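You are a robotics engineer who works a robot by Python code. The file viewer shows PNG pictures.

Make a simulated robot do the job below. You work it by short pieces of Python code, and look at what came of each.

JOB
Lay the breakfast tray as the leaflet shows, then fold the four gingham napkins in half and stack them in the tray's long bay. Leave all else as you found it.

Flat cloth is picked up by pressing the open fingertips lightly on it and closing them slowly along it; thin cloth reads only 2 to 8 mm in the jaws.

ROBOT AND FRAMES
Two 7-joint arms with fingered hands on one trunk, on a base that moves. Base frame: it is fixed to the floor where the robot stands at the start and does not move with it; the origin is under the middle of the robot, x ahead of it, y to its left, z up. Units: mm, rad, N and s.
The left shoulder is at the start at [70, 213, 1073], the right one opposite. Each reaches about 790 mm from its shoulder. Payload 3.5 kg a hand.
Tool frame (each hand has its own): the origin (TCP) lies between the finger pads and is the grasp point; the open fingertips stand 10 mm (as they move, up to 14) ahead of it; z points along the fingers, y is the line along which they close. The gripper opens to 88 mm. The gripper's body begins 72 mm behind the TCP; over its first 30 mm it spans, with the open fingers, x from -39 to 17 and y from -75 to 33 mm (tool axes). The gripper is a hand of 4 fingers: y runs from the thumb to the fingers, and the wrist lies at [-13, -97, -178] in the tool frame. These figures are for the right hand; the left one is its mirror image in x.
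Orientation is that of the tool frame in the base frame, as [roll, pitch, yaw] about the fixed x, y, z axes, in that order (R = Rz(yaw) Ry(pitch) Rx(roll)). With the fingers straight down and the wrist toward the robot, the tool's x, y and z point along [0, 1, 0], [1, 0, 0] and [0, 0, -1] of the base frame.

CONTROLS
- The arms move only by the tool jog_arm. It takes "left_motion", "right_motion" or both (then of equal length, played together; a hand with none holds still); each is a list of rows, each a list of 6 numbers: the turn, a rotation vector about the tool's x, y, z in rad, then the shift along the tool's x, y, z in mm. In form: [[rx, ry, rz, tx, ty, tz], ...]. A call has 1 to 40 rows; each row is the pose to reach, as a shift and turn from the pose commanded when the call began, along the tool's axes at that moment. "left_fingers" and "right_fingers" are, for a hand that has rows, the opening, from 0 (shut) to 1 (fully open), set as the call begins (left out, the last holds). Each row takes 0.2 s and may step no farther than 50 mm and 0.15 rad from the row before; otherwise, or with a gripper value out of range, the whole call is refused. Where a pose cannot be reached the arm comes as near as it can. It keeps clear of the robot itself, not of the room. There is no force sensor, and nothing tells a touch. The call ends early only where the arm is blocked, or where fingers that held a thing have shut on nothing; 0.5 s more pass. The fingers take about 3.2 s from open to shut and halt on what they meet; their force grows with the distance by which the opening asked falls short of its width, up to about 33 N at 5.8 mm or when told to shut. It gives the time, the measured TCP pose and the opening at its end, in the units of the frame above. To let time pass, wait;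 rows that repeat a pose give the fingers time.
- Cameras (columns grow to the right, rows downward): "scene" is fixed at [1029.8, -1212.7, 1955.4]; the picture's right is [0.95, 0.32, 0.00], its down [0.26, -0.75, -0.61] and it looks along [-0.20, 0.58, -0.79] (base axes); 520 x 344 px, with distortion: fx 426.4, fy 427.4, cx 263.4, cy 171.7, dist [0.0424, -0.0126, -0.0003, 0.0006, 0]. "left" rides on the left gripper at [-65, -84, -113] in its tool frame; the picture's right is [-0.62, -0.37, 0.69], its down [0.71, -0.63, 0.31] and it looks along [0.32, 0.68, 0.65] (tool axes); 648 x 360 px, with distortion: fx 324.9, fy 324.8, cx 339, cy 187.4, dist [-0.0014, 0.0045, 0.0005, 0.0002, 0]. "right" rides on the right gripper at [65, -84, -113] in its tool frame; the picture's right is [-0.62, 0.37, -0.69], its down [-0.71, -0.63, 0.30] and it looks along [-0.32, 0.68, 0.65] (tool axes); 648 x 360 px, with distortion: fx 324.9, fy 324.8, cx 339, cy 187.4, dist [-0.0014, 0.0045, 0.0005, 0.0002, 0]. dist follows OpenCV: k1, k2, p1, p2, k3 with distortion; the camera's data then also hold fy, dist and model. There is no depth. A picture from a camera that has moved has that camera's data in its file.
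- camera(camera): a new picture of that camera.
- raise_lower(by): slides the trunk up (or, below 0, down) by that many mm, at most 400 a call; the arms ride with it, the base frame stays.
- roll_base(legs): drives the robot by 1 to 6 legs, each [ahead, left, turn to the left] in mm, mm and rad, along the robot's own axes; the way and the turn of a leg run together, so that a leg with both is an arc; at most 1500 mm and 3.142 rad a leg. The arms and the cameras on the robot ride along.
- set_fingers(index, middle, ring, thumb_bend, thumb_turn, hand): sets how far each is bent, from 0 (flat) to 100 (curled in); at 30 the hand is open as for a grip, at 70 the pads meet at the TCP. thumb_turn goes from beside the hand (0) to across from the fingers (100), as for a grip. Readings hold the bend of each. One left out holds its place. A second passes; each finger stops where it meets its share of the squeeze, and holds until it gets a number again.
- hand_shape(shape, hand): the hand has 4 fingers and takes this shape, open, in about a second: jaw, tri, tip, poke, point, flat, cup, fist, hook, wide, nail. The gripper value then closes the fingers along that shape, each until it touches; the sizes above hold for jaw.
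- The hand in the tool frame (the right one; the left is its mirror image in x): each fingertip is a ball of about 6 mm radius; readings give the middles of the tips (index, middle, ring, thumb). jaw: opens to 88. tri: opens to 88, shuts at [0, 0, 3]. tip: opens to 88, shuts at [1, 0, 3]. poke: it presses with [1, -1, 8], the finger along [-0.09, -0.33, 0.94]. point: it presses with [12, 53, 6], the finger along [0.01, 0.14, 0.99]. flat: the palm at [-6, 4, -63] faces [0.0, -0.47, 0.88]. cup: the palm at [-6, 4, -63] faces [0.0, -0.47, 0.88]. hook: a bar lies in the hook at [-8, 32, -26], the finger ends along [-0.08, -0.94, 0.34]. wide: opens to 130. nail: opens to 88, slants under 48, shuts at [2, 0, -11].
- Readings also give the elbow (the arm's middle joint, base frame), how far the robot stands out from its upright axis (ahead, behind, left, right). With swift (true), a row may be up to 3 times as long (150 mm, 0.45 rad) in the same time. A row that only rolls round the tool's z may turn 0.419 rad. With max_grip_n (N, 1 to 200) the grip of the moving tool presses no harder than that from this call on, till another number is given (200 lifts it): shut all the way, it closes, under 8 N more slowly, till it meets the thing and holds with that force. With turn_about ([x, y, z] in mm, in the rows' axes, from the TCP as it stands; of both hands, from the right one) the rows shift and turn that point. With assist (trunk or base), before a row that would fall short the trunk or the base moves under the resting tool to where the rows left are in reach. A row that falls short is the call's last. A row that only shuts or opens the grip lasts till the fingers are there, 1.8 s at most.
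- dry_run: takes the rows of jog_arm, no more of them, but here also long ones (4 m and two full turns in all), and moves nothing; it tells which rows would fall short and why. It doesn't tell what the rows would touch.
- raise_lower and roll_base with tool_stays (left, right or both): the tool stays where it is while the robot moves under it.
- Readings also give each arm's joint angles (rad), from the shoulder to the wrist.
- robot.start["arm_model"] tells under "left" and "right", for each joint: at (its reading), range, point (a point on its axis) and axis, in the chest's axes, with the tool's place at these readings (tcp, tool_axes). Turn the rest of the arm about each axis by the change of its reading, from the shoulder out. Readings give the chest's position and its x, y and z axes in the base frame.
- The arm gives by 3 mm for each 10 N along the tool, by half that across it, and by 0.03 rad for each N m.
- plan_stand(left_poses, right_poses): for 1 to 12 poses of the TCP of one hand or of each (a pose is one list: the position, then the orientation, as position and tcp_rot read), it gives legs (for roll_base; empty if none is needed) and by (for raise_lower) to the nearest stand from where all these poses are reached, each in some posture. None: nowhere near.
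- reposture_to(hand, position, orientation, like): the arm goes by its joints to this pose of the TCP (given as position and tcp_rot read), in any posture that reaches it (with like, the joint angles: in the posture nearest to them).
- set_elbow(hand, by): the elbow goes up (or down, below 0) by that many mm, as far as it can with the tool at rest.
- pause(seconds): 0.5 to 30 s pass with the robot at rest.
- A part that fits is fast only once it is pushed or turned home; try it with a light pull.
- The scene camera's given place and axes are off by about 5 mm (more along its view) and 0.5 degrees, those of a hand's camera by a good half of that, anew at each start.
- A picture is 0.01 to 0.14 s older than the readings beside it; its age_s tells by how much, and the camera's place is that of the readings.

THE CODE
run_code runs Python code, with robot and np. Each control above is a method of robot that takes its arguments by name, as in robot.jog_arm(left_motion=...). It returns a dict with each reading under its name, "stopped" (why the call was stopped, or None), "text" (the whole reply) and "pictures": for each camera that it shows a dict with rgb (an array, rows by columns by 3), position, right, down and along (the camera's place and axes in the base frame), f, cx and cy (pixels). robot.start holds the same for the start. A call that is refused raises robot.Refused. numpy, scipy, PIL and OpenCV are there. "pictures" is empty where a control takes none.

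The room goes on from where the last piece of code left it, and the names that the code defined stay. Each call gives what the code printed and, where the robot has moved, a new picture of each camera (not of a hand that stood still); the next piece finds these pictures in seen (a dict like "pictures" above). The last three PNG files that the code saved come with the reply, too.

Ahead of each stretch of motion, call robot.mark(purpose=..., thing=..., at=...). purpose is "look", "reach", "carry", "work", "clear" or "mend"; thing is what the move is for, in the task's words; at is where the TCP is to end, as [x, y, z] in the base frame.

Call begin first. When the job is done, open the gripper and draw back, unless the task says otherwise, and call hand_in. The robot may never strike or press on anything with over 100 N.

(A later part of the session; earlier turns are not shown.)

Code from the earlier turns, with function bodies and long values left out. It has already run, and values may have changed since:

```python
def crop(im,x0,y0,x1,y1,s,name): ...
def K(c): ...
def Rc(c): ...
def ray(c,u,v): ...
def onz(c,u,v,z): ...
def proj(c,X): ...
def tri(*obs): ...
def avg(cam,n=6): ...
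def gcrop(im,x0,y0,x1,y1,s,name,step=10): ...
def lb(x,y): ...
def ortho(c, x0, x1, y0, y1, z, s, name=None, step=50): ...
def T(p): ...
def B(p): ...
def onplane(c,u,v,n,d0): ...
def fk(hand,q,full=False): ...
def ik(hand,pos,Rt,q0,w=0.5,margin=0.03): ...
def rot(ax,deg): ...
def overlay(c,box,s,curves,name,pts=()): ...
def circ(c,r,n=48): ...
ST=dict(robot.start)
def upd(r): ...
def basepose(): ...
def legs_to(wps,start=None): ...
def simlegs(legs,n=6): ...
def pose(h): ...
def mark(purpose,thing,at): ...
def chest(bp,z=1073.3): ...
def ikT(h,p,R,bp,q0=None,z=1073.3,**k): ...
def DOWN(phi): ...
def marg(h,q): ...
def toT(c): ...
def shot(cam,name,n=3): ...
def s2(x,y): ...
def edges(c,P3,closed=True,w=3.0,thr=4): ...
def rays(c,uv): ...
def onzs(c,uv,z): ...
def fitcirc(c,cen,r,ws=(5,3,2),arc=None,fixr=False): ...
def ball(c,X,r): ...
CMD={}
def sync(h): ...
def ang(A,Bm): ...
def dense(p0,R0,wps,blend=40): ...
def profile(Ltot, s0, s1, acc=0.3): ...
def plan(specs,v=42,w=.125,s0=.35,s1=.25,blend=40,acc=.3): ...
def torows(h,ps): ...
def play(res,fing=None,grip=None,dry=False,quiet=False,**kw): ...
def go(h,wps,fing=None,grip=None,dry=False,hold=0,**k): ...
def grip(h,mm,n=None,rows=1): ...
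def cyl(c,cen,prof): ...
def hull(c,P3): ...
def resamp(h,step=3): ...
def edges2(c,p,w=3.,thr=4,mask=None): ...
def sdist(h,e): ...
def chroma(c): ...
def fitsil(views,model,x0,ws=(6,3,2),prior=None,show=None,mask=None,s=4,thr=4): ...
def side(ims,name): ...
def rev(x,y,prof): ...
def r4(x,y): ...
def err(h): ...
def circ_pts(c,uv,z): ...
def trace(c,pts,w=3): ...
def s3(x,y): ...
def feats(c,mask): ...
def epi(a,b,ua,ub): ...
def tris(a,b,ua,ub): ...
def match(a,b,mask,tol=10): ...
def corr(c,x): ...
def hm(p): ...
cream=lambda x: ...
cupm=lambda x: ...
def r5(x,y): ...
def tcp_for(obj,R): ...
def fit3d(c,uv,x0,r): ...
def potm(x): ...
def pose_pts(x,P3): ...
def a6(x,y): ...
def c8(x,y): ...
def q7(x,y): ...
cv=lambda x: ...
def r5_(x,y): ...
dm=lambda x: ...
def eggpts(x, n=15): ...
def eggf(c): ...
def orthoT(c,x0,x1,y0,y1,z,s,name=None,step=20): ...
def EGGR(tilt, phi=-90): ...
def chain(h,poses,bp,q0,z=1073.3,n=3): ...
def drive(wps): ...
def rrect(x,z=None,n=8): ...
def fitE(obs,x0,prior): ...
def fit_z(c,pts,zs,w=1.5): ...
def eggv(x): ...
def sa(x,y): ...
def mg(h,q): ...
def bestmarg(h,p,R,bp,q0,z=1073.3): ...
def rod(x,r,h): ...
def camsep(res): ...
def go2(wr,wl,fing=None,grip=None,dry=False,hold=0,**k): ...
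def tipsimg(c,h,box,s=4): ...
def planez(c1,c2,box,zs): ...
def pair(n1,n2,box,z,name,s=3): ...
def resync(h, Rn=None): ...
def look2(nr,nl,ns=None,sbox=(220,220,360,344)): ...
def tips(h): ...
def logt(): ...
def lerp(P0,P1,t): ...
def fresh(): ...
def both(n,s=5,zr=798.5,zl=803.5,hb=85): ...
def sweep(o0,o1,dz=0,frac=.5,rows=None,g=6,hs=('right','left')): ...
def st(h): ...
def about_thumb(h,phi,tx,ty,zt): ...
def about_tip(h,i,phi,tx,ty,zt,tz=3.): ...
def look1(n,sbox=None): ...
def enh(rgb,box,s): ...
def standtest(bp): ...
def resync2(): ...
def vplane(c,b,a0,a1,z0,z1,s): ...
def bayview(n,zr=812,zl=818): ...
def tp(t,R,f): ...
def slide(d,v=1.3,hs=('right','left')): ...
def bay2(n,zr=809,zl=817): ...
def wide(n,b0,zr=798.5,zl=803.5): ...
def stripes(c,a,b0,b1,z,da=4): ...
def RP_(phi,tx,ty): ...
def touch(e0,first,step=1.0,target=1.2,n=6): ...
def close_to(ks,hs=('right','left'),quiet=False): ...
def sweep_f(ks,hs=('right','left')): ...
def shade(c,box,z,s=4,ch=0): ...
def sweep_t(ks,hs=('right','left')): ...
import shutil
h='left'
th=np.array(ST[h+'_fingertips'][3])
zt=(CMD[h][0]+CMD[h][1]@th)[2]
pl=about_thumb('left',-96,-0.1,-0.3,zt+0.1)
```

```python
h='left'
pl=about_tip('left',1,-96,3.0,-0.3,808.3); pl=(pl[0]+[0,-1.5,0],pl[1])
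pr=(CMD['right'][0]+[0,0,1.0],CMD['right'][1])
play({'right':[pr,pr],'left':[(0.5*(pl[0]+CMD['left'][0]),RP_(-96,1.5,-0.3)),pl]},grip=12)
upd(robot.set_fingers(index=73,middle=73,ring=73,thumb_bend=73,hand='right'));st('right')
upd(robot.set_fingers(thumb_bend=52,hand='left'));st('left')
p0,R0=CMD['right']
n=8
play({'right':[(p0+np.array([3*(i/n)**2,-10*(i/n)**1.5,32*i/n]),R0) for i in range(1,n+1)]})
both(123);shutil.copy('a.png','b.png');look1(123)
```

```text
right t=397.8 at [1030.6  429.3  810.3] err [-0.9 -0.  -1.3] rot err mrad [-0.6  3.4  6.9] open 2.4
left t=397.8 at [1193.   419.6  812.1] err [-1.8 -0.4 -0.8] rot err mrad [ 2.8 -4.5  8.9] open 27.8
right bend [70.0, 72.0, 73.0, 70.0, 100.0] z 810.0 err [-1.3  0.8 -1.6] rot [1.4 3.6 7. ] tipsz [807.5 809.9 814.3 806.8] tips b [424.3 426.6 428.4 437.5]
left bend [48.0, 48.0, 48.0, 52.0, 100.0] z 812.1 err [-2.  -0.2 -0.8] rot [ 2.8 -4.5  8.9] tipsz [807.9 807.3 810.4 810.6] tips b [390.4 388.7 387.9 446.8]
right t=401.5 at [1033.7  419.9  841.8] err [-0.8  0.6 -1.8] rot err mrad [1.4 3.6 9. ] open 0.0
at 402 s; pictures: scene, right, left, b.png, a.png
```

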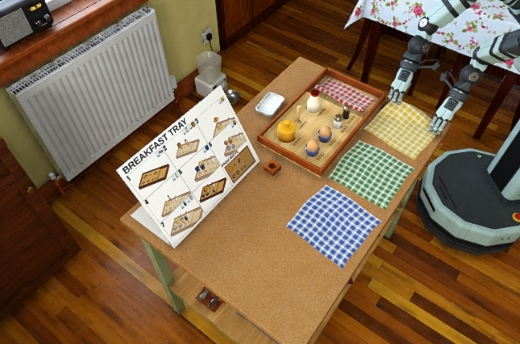

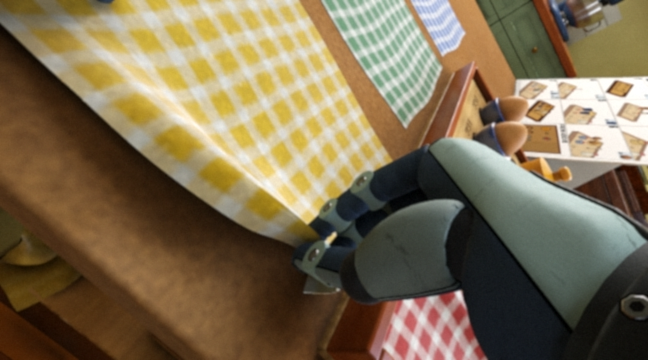

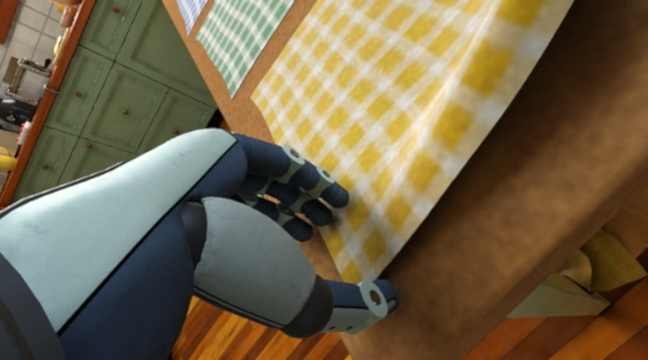

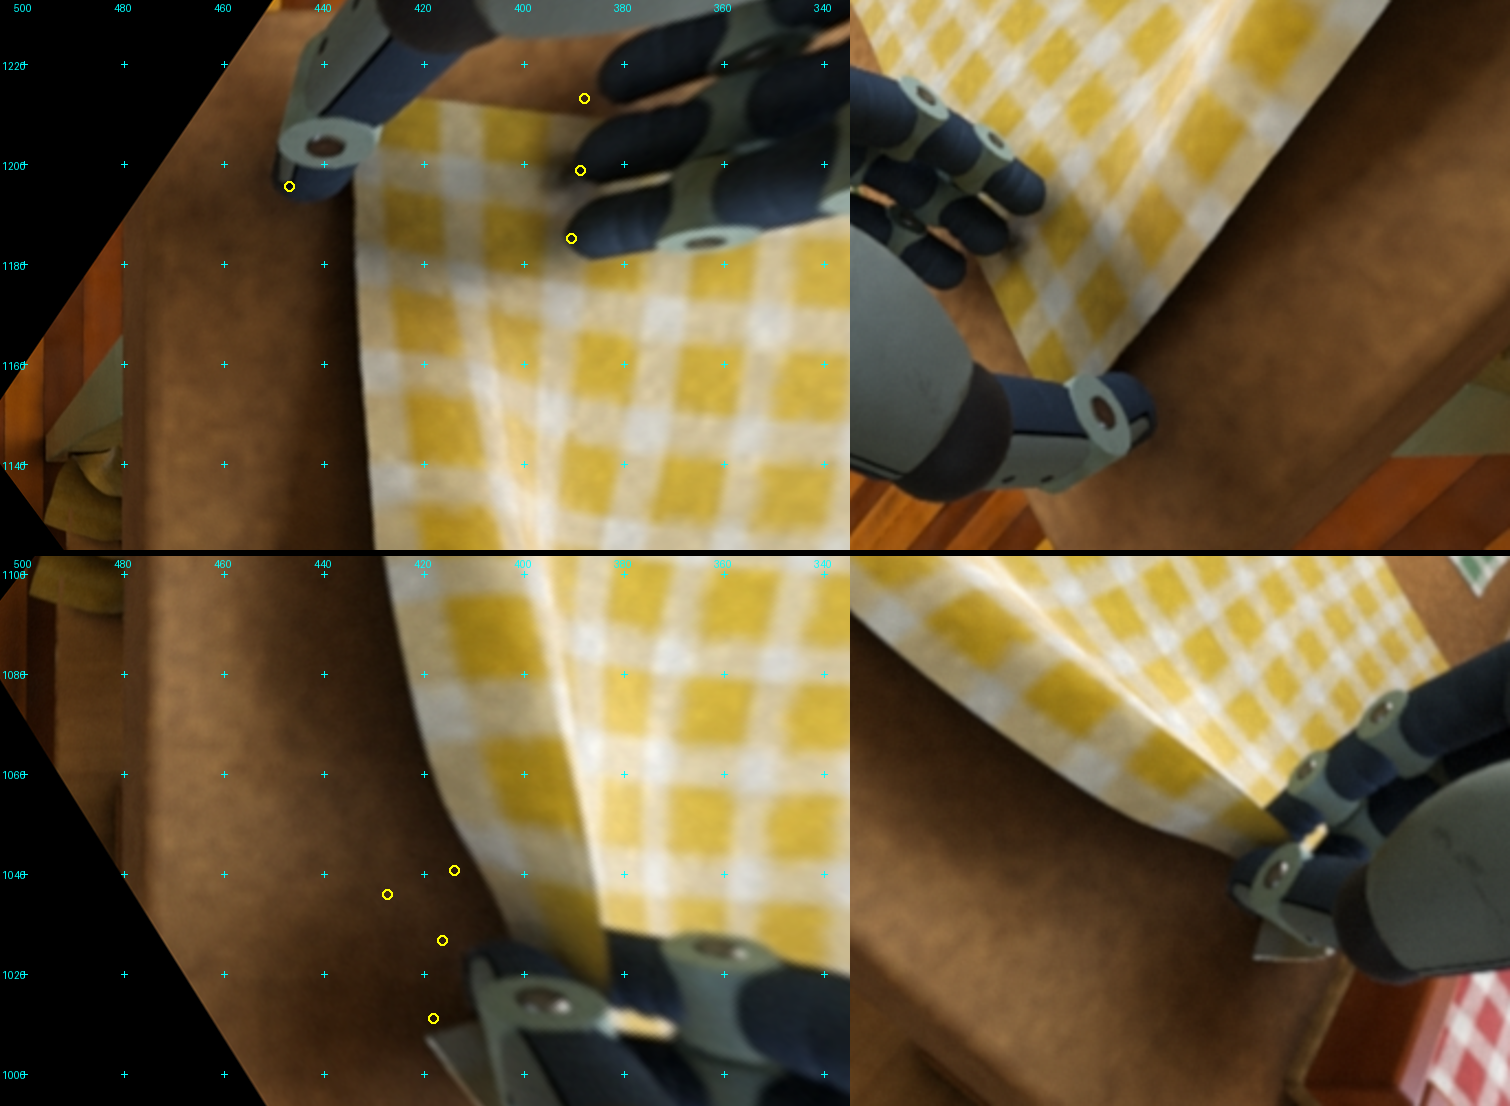

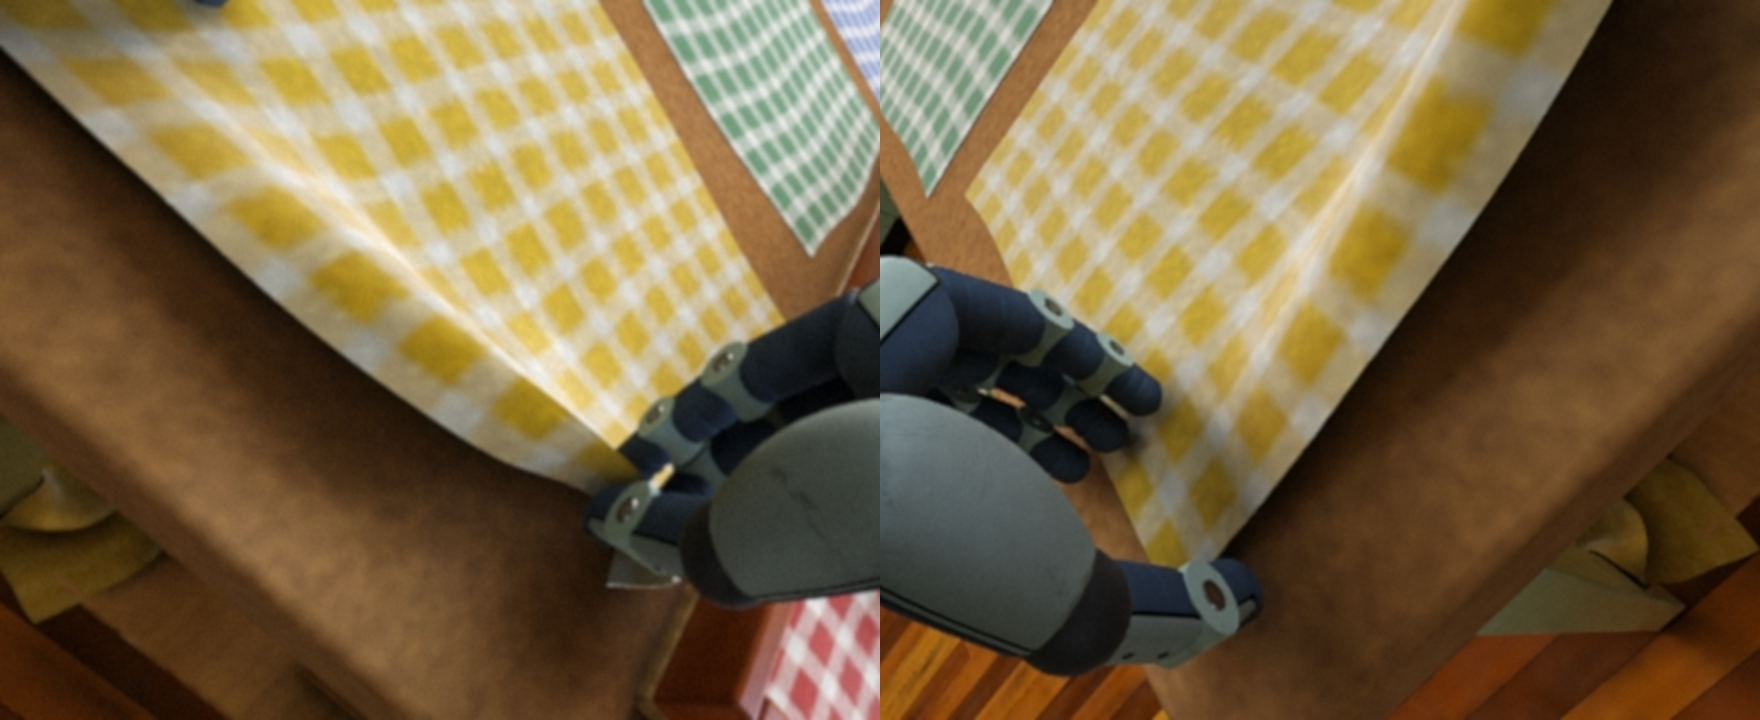

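```python
pl=about_tip('left',1,-96,0.8,-0.3,808.3)
play({'left':[pl]});st('left')
sweep_t([56,59,62,65],('left',))
both(124)
```

```text
left t=402.1 at [1192.9  420.8  811.3] err [-2.   0.7 -0.5] rot err mrad [ 1.3 -3.4  8.1] open 42.2
left bend [48.0, 48.0, 48.0, 51.0, 100.0] z 811.3 err [-2.   0.7 -0.5] rot [ 1.3 -3.4  8.1] tipsz [808.3 807.7 810.8 808.7] tips b [391.3 389.5 388.9 447.8]
left bend [48.0, 48.0, 48.0, 52.0, 100.0] z 811.3 err [-2.   0.5 -0.5] rot [ 3.3 -3.6  8.1] tipsz [808.3 807.6 810.7 808.5] tips b [391.2 389.3 388.7 444.2]
left bend [48.0, 48.0, 48.0, 53.0, 100.0] z 811.3 err [-2.   0.5 -0.5] rot [ 3.3 -3.6  8.1] tipsz [808.3 807.6 810.7 807.8] tips b [391.2 389.3 388.7 439.8]
left bend [48.0, 48.0, 48.0, 56.0, 100.0] z 811.3 err [-2.   0.5 -0.5] rot [ 3.3 -3.6  8.1] tipsz [808.3 807.6 810.7 808.1] tips b [391.2 389.3 388.7 436.2]
left bend [48.0, 47.0, 48.0, 65.0, 100.0] z 811.3 err [-2.   0.6 -0.5] rot [ 3.3 -3.6  8.1] tipsz [808.3 807.6 810.7 808.5] tips b [391.2 389.4 388.8 434.6]
at 406 s; pictures: scene, left, a.png
```

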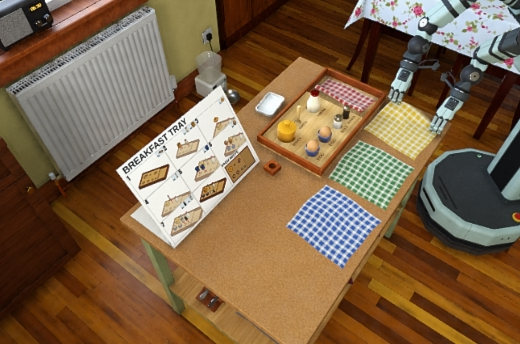

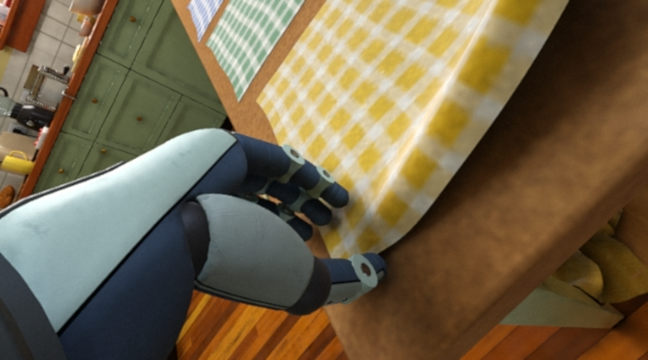

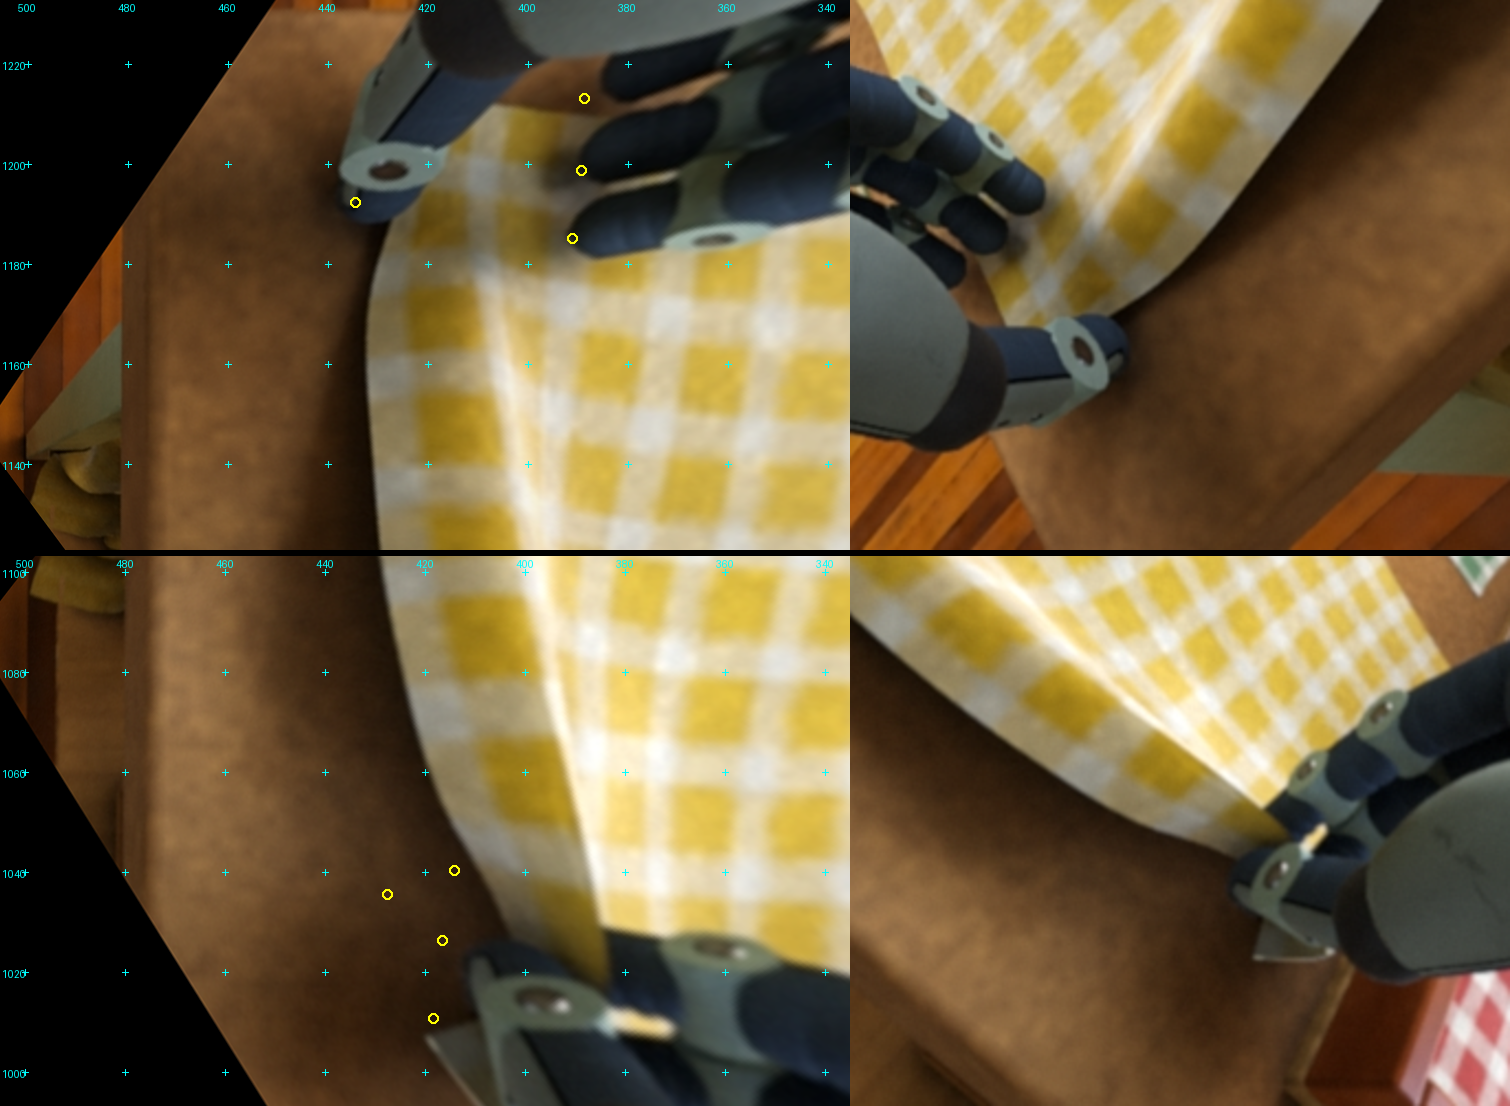

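```python
close_to([(50,68),(53,70),(57,70),(61,70),(65,70),(68,70)],('left',))
both(125)
```

```text
left bend [50.0, 49.0, 50.0, 68.0, 100.0] z 811.2 err [-2.2  0.3 -0.6] rot [ 3.3 -3.6  7.1] tipsz [807.3 807.7 811.3 809.2] tips b [392.6 390.2 389.2 429.8]
left bend [53.0, 51.0, 53.0, 71.0, 100.0] z 811.3 err [-2.   0.3 -0.5] rot [ 3.3 -3.6  7.1] tipsz [808.9 807.7 811.  807.8] tips b [396.1 392.6 393.9 427. ]
left bend [56.0, 54.0, 56.0, 71.0, 100.0] z 811.3 err [-2.   0.3 -0.5] rot [ 3.3 -3.6  7.1] tipsz [809.  807.3 811.2 807.8] tips b [400.1 396.1 396.1 427. ]
left bend [61.0, 57.0, 61.0, 71.0, 100.0] z 811.6 err [-1.9  0.1 -0.2] rot [ 1.3 -3.4  7.1] tipsz [807.7 806.6 810.9 808.1] tips b [404.7 399.7 402.3 426.7]
left bend [65.0, 62.0, 65.0, 71.0, 100.0] z 811.5 err [-2.   0.2 -0.3] rot [ 1.3 -3.4  7.1] tipsz [808.5 808.  811.3 808. ] tips b [409.5 405.6 406.2 426.9]
left bend [68.0, 67.0, 68.0, 70.0, 100.0] z 811.1 err [-2.1  0.6 -0.7] rot [ 3.3 -3.6  7.1] tipsz [808.2 806.7 811.2 807.6] tips b [413.5 411.  410.4 427.2]
at 411 s; pictures: scene, left, a.png
```

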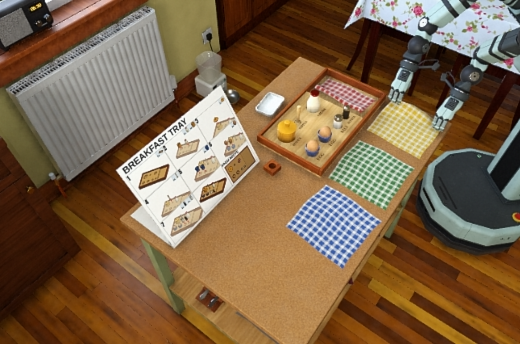

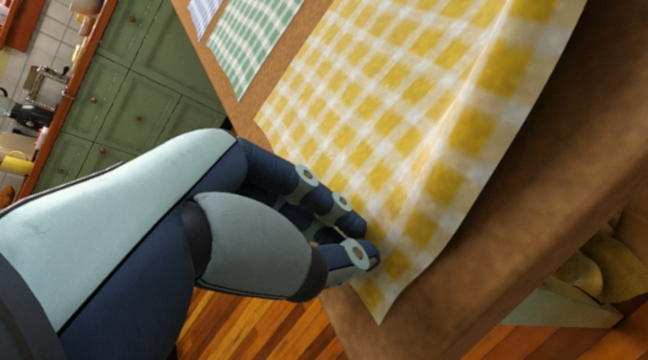

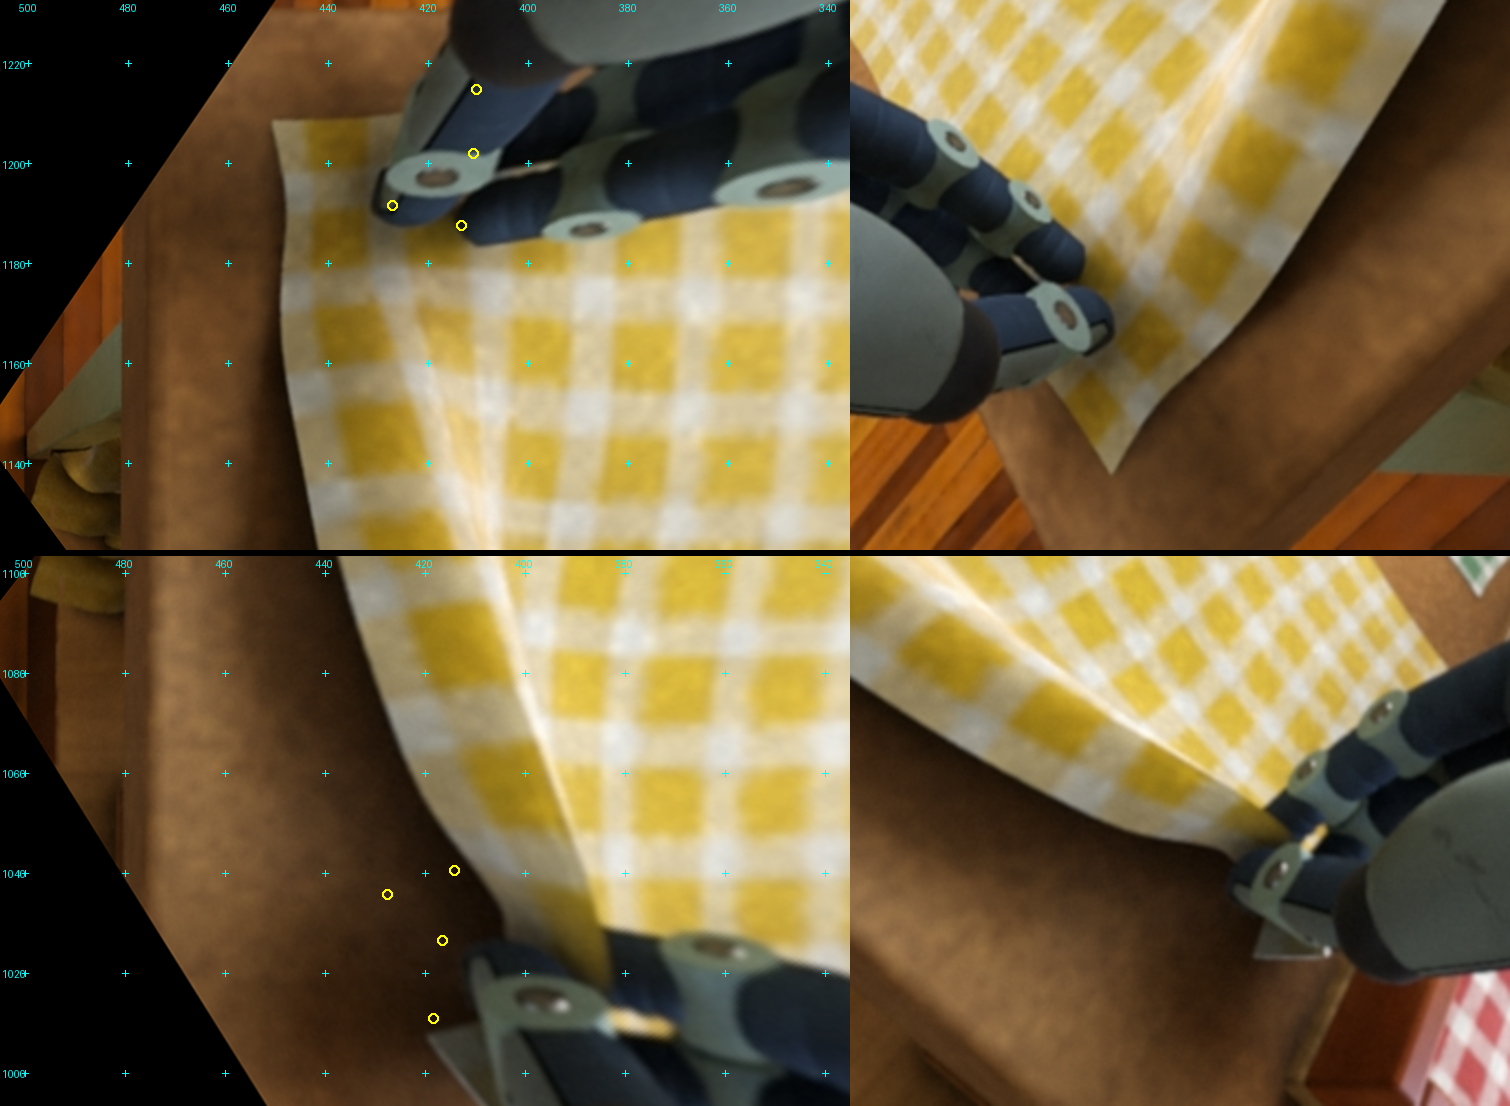

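```python
mark('mend','yellow napkin',[1191,416,811])
Rl=RP_(-95,-0.55,0.0)
p=CMD['left'][0].copy()
play({'left':[(p+[0,0,3],CMD['left'][1]),(p+[-1,-2,7],Rl)]})
upd(robot.set_fingers(index=63,middle=63,ring=60,thumb_bend=36,hand='left'));st('left')
play({'left':[(np.array([1192.5,416,815]),Rl),(np.array([1192.5,416,812.6]),Rl),(np.array([1192.5,416,811.3]),Rl)]});st('left')
both(126)
```

```text
left t=412.2 at [1192.1  418.9  817.1] err [-1.8  0.7 -1.7] rot err mrad [10.9 -3.9  6.7] open 0.3
left bend [63.0, 63.0, 60.0, 40.0, 100.0] z 817.2 err [-1.7  0.6 -1.6] rot [10.9 -3.9  6.7] tipsz [814.3 814.1 817.1 814.6] tips b [404.6 403.6 400.1 459.8]
left t=414.2 at [1190.7  416.5  810.9] err [-1.8  0.5 -0.4] rot err mrad [ 8.7 -3.7  6.7] open 42.7
left bend [63.0, 63.0, 60.0, 36.0, 100.0] z 810.9 err [-1.8  0.5 -0.4] rot [ 8.7 -3.7  6.7] tipsz [808.  807.8 810.9 808.7] tips b [402.4 401.4 397.8 460.1]
at 414 s; pictures: scene, left, a.png
```

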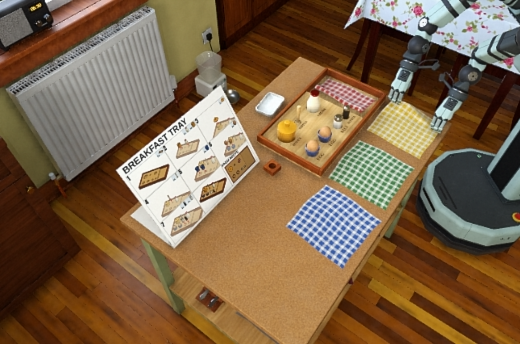

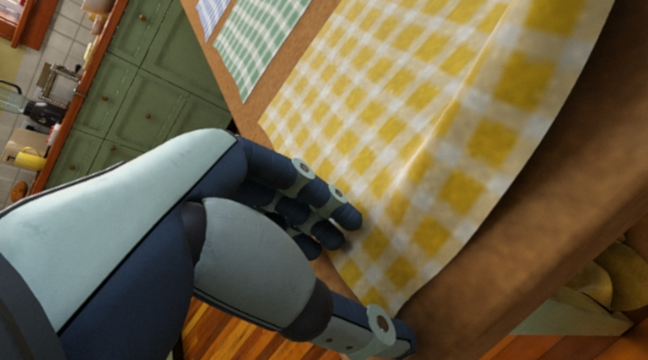

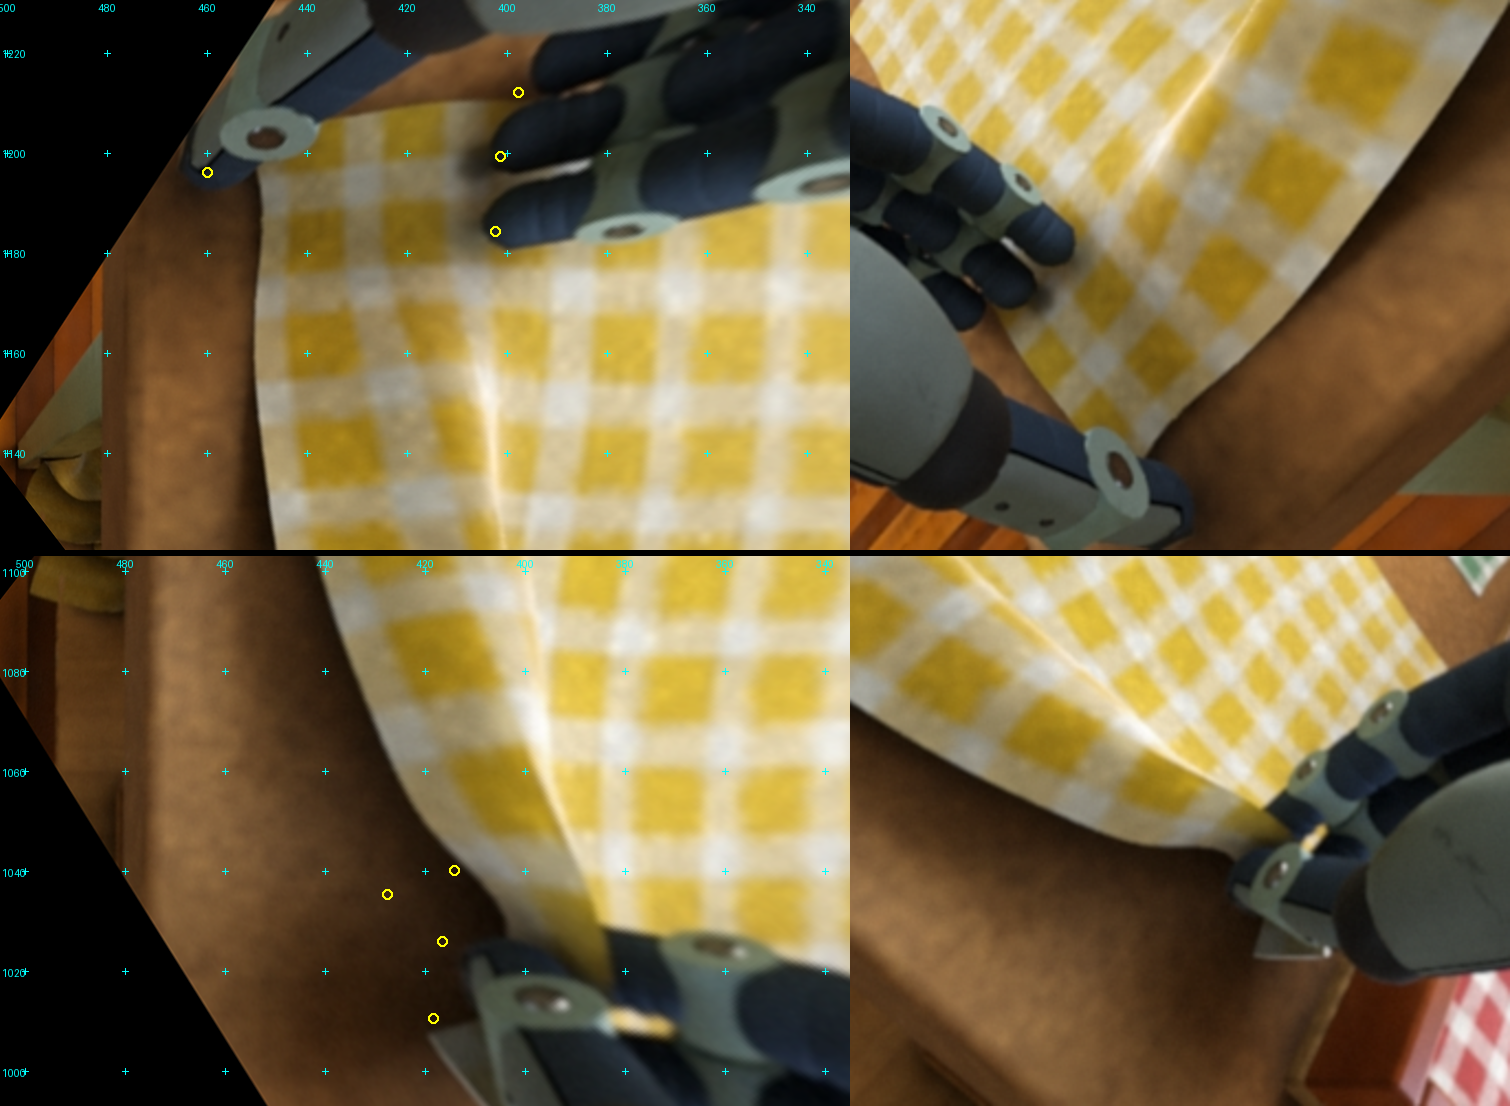

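```python
h='left'
zt=(CMD[h][0]+CMD[h][1]@np.array([*ST[h+'_fingertips'][1][:2],3.]))[2]
pl=about_tip('left',1,-95,-1.1,0.0,zt+0.15)
p0,R0=CMD['right']
play({'left':[pl]*3,'right':[(p0+np.array([0,12*i/3,0]),R0) for i in (1,2,3)]});st('left')
sweep_t([40,43,46,49,52,55],('left',))
both(127)
```

```text
left t=415.4 at [1190.6  416.5  810.7] err [-1.9  0.5 -0.6] rot err mrad [ 6.3 -3.5  6.7] open 42.7
right t=415.4 at [1033.4  431.6  841.5] err [-1.1  0.3 -2.1] rot err mrad [1.4 3.6 7. ] open 0.0
left bend [63.0, 63.0, 60.0, 36.0, 100.0] z 810.7 err [-1.9  0.5 -0.6] rot [ 6.3 -3.5  6.7] tipsz [808.  807.8 810.9 808. ] tips b [402.3 401.3 397.8 460.1]
left bend [63.0, 63.0, 60.0, 42.0, 100.0] z 810.7 err [-1.9  0.5 -0.6] rot [ 6.3 -3.5  6.7] tipsz [808.  807.8 810.9 807.5] tips b [402.3 401.3 397.8 456.5]
left bend [63.0, 63.0, 60.0, 45.0, 100.0] z 810.7 err [-1.9  0.5 -0.6] rot [ 6.3 -3.5  6.7] tipsz [808.  807.8 810.9 807.7] tips b [402.3 401.3 397.8 453.1]
left bend [63.0, 63.0, 60.0, 50.0, 100.0] z 810.7 err [-1.9  0.5 -0.6] rot [ 6.3 -3.5  6.7] tipsz [808.  807.8 810.9 807.7] tips b [402.3 401.3 397.8 449.6]
left bend [63.0, 63.0, 60.0, 53.0, 100.0] z 810.7 err [-1.8  0.5 -0.6] rot [ 6.3 -3.5  6.7] tipsz [808.  807.8 810.9 808.4] tips b [402.3 401.3 397.8 446.3]
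left bend [63.0, 63.0, 60.0, 55.0, 100.0] z 810.7 err [-1.9  0.6 -0.6] rot [ 6.3 -3.5  6.7] tipsz [808.  807.8 810.9 808.8] tips b [402.4 401.4 397.9 443.7]
left bend [63.0, 63.0, 60.0, 55.0, 100.0] z 810.8 err [-1.9  0.7 -0.5] rot [ 8.3 -3.7  6.7] tipsz [808.  807.9 810.9 807.6] tips b [402.5 401.5 398.  440.7]
at 421 s; pictures: scene, right, left, a.png
```

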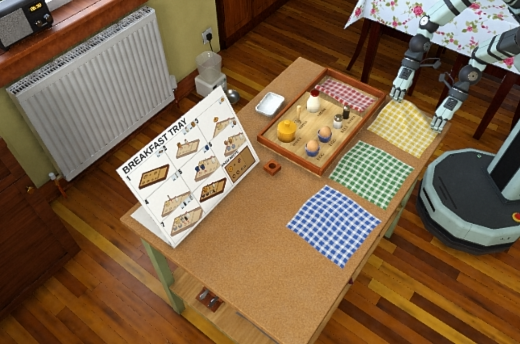

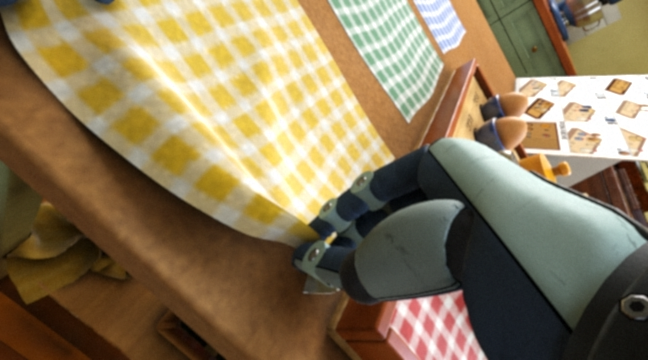

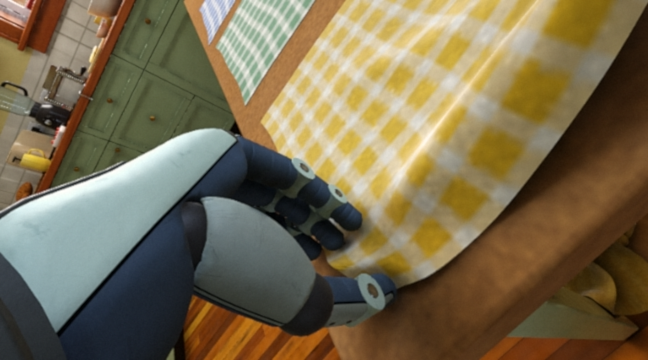

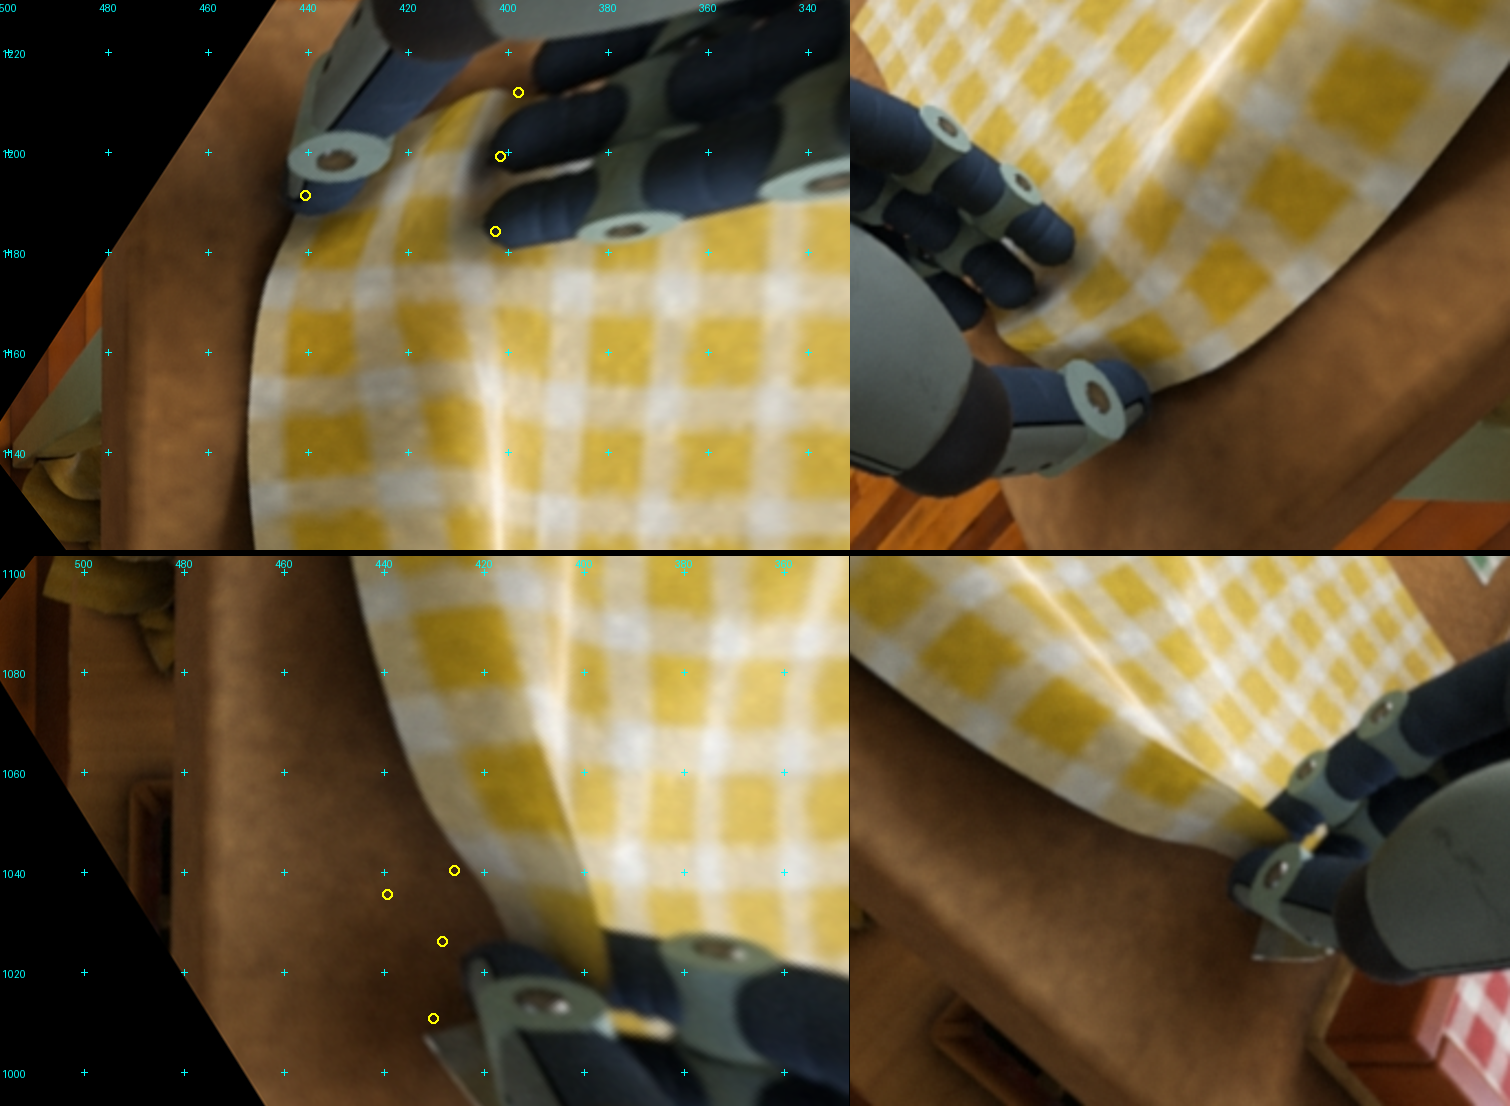

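```python
mark('work','yellow napkin',CMD['left'][0])
sweep_t([58,61,64,67,70],('left',))
both(128)
```

```text
left bend [63.0, 63.0, 60.0, 56.0, 100.0] z 810.8 err [-1.9  0.7 -0.5] rot [ 8.3 -3.7  6.7] tipsz [808.  807.9 810.9 807.5] tips b [402.5 401.5 398.  438.5]
left bend [63.0, 63.0, 60.0, 61.0, 100.0] z 810.7 err [-2.   0.6 -0.6] rot [ 6.3 -3.5  6.7] tipsz [807.7 807.8 810.9 808.2] tips b [403.7 401.4 397.9 431.5]
left bend [63.0, 63.0, 60.0, 62.0, 100.0] z 810.7 err [-2.   0.6 -0.6] rot [ 6.3 -3.5  6.7] tipsz [807.7 807.8 810.9 809.1] tips b [403.8 401.5 398.  430.4]
left bend [63.0, 63.0, 60.0, 65.0, 100.0] z 810.7 err [-2.   0.6 -0.6] rot [ 6.3 -3.5  6.7] tipsz [807.7 807.8 810.9 809.5] tips b [403.8 401.5 398.  427.8]
left bend [63.0, 63.0, 60.0, 73.0, 100.0] z 810.9 err [-1.9  0.5 -0.4] rot [ 6.3 -3.5  6.7] tipsz [807.7 808.  811.1 808.6] tips b [403.  401.3 397.8 420.2]
at 426 s; pictures: scene, left, a.png
```

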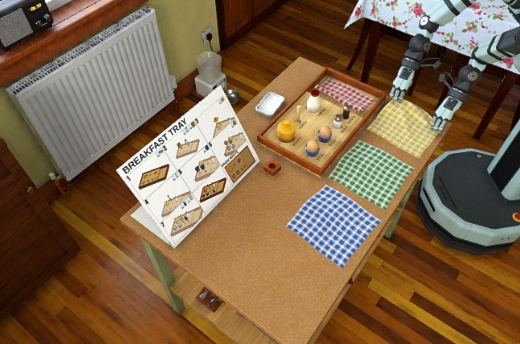

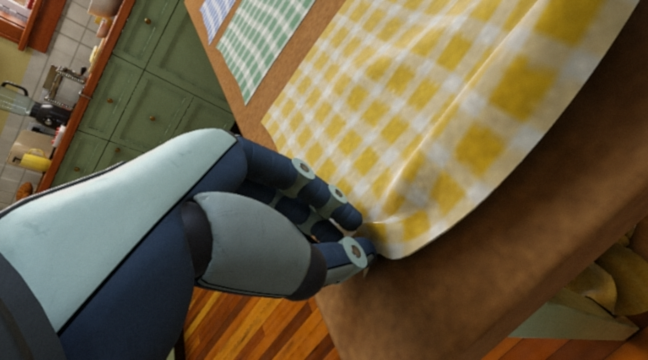

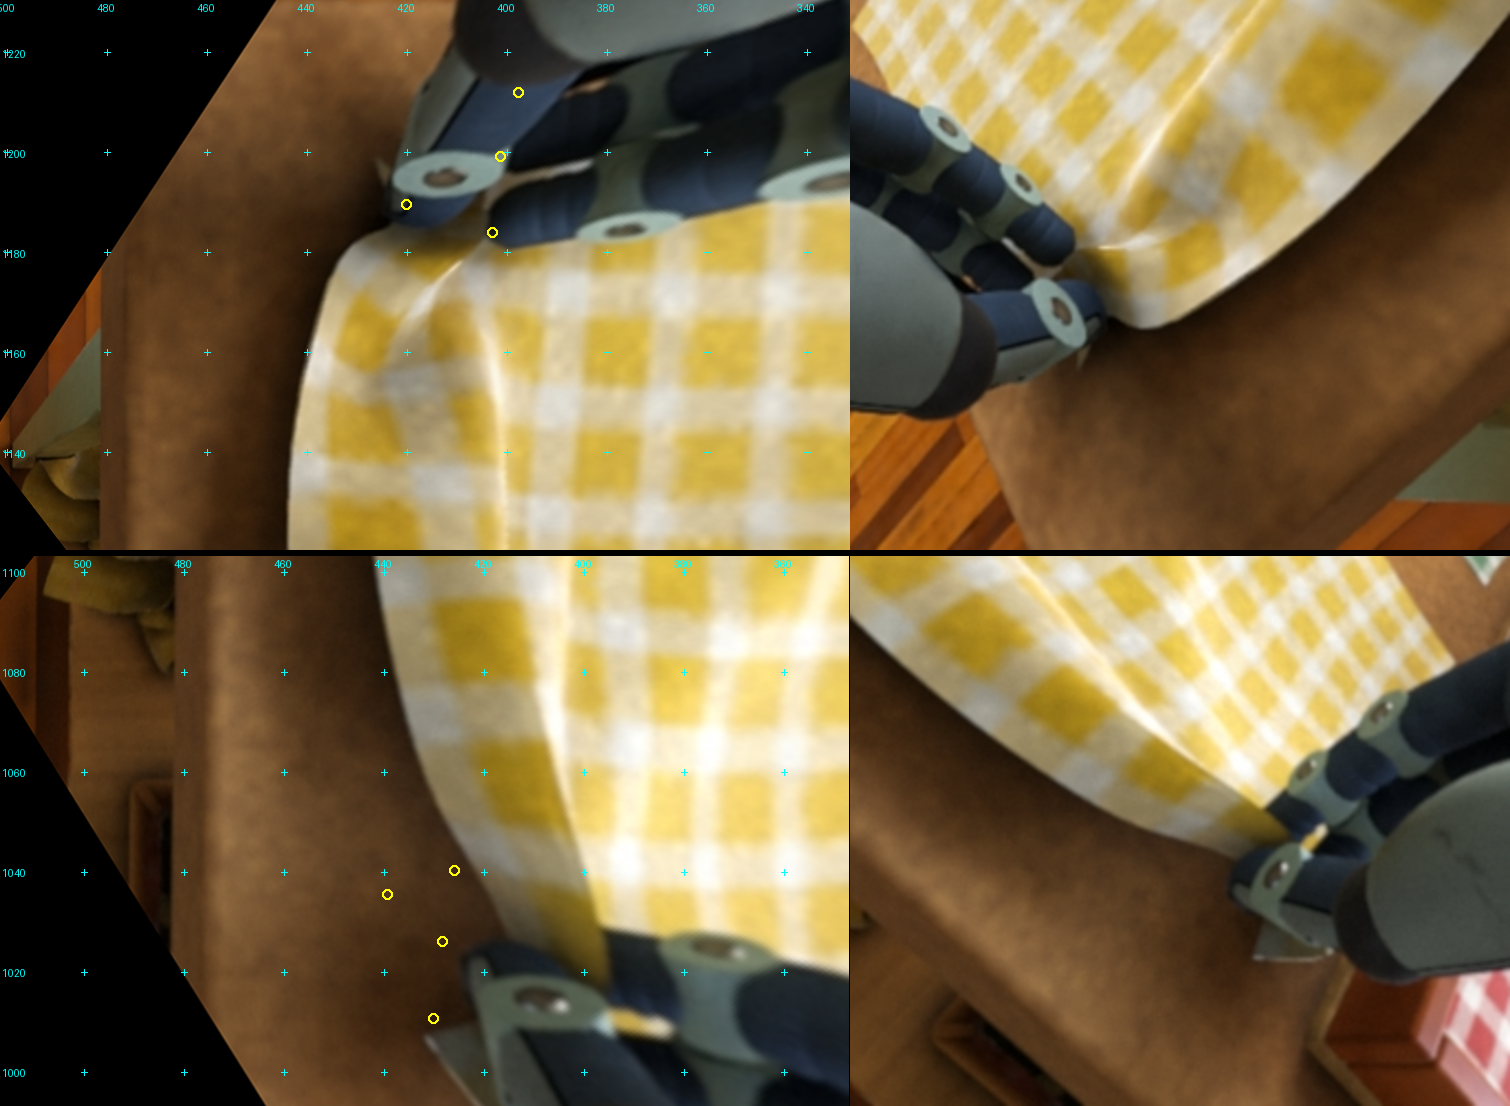

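```python
close_to([(66,70),(69,70)],('left',))
play({'left':[(CMD['left'][0]+[0,0,0.9],CMD['left'][1])]},grip=12)
upd(robot.set_fingers(index=73,middle=73,ring=73,thumb_bend=73,hand='left'));st('left')
mark('carry','yellow napkin',[1191,405,875])
pl,Rl=CMD['left'];pr,Rr=CMD['right']
n=9
tl=np.array([1191.5,404,872]);tr=np.array([1034.5,412,872])
res={'left':[(pl+(tl-pl)*np.array([i/n,(i/n)**1.6,(i/n)**1.15]),Rl) for i in range(1,n+1)],
     'right':[(pr+(tr-pr)*np.array([i/n,(i/n),(i/n)**1.8]),Rr) for i in range(1,n+1)]}
print(camsep(res))
play(res)
look1(129,(340,70,480,190))
```

```text
left bend [66.0, 66.0, 66.0, 72.0, 100.0] z 811.0 err [-2.   0.3 -0.3] rot [ 6.3 -3.5  6.7] tipsz [807.9 807.9 811.6 807.7] tips b [405.5 404.4 403.4 421.6]
left bend [68.0, 67.0, 69.0, 70.0, 100.0] z 811.2 err [-2.  -0.1 -0.1] rot [ 6.3 -3.5  6.7] tipsz [807.6 807.3 812.  807.8] tips b [408.3 406.4 405.8 422.1]
left t=428.4 at [1190.9  416.5  811.2] err [-1.6  0.5 -1. ] rot err mrad [ 6.3 -3.5  6.7] open 0.0
left bend [70.0, 72.0, 73.0, 70.0, 100.0] z 811.0 err [-1.3  0.5 -1.2] rot [ 8.3 -3.7  6.7] tipsz [807.5 811.5 815.4 809.5] tips b [410.6 413.  414.8 423.6]
40.84051712242947
left t=431.5 at [1189.6  404.   870.7] err [-1.9  0.  -1.3] rot err mrad [ 8.3 -3.7  8.7] open 0.0
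right t=431.5 at [1033.9  412.7  870. ] err [-0.6  0.7 -2. ] rot err mrad [1.4 3.6 9. ] open 0.0
at 432 s; pictures: scene, right, left, a.png, d.png
```

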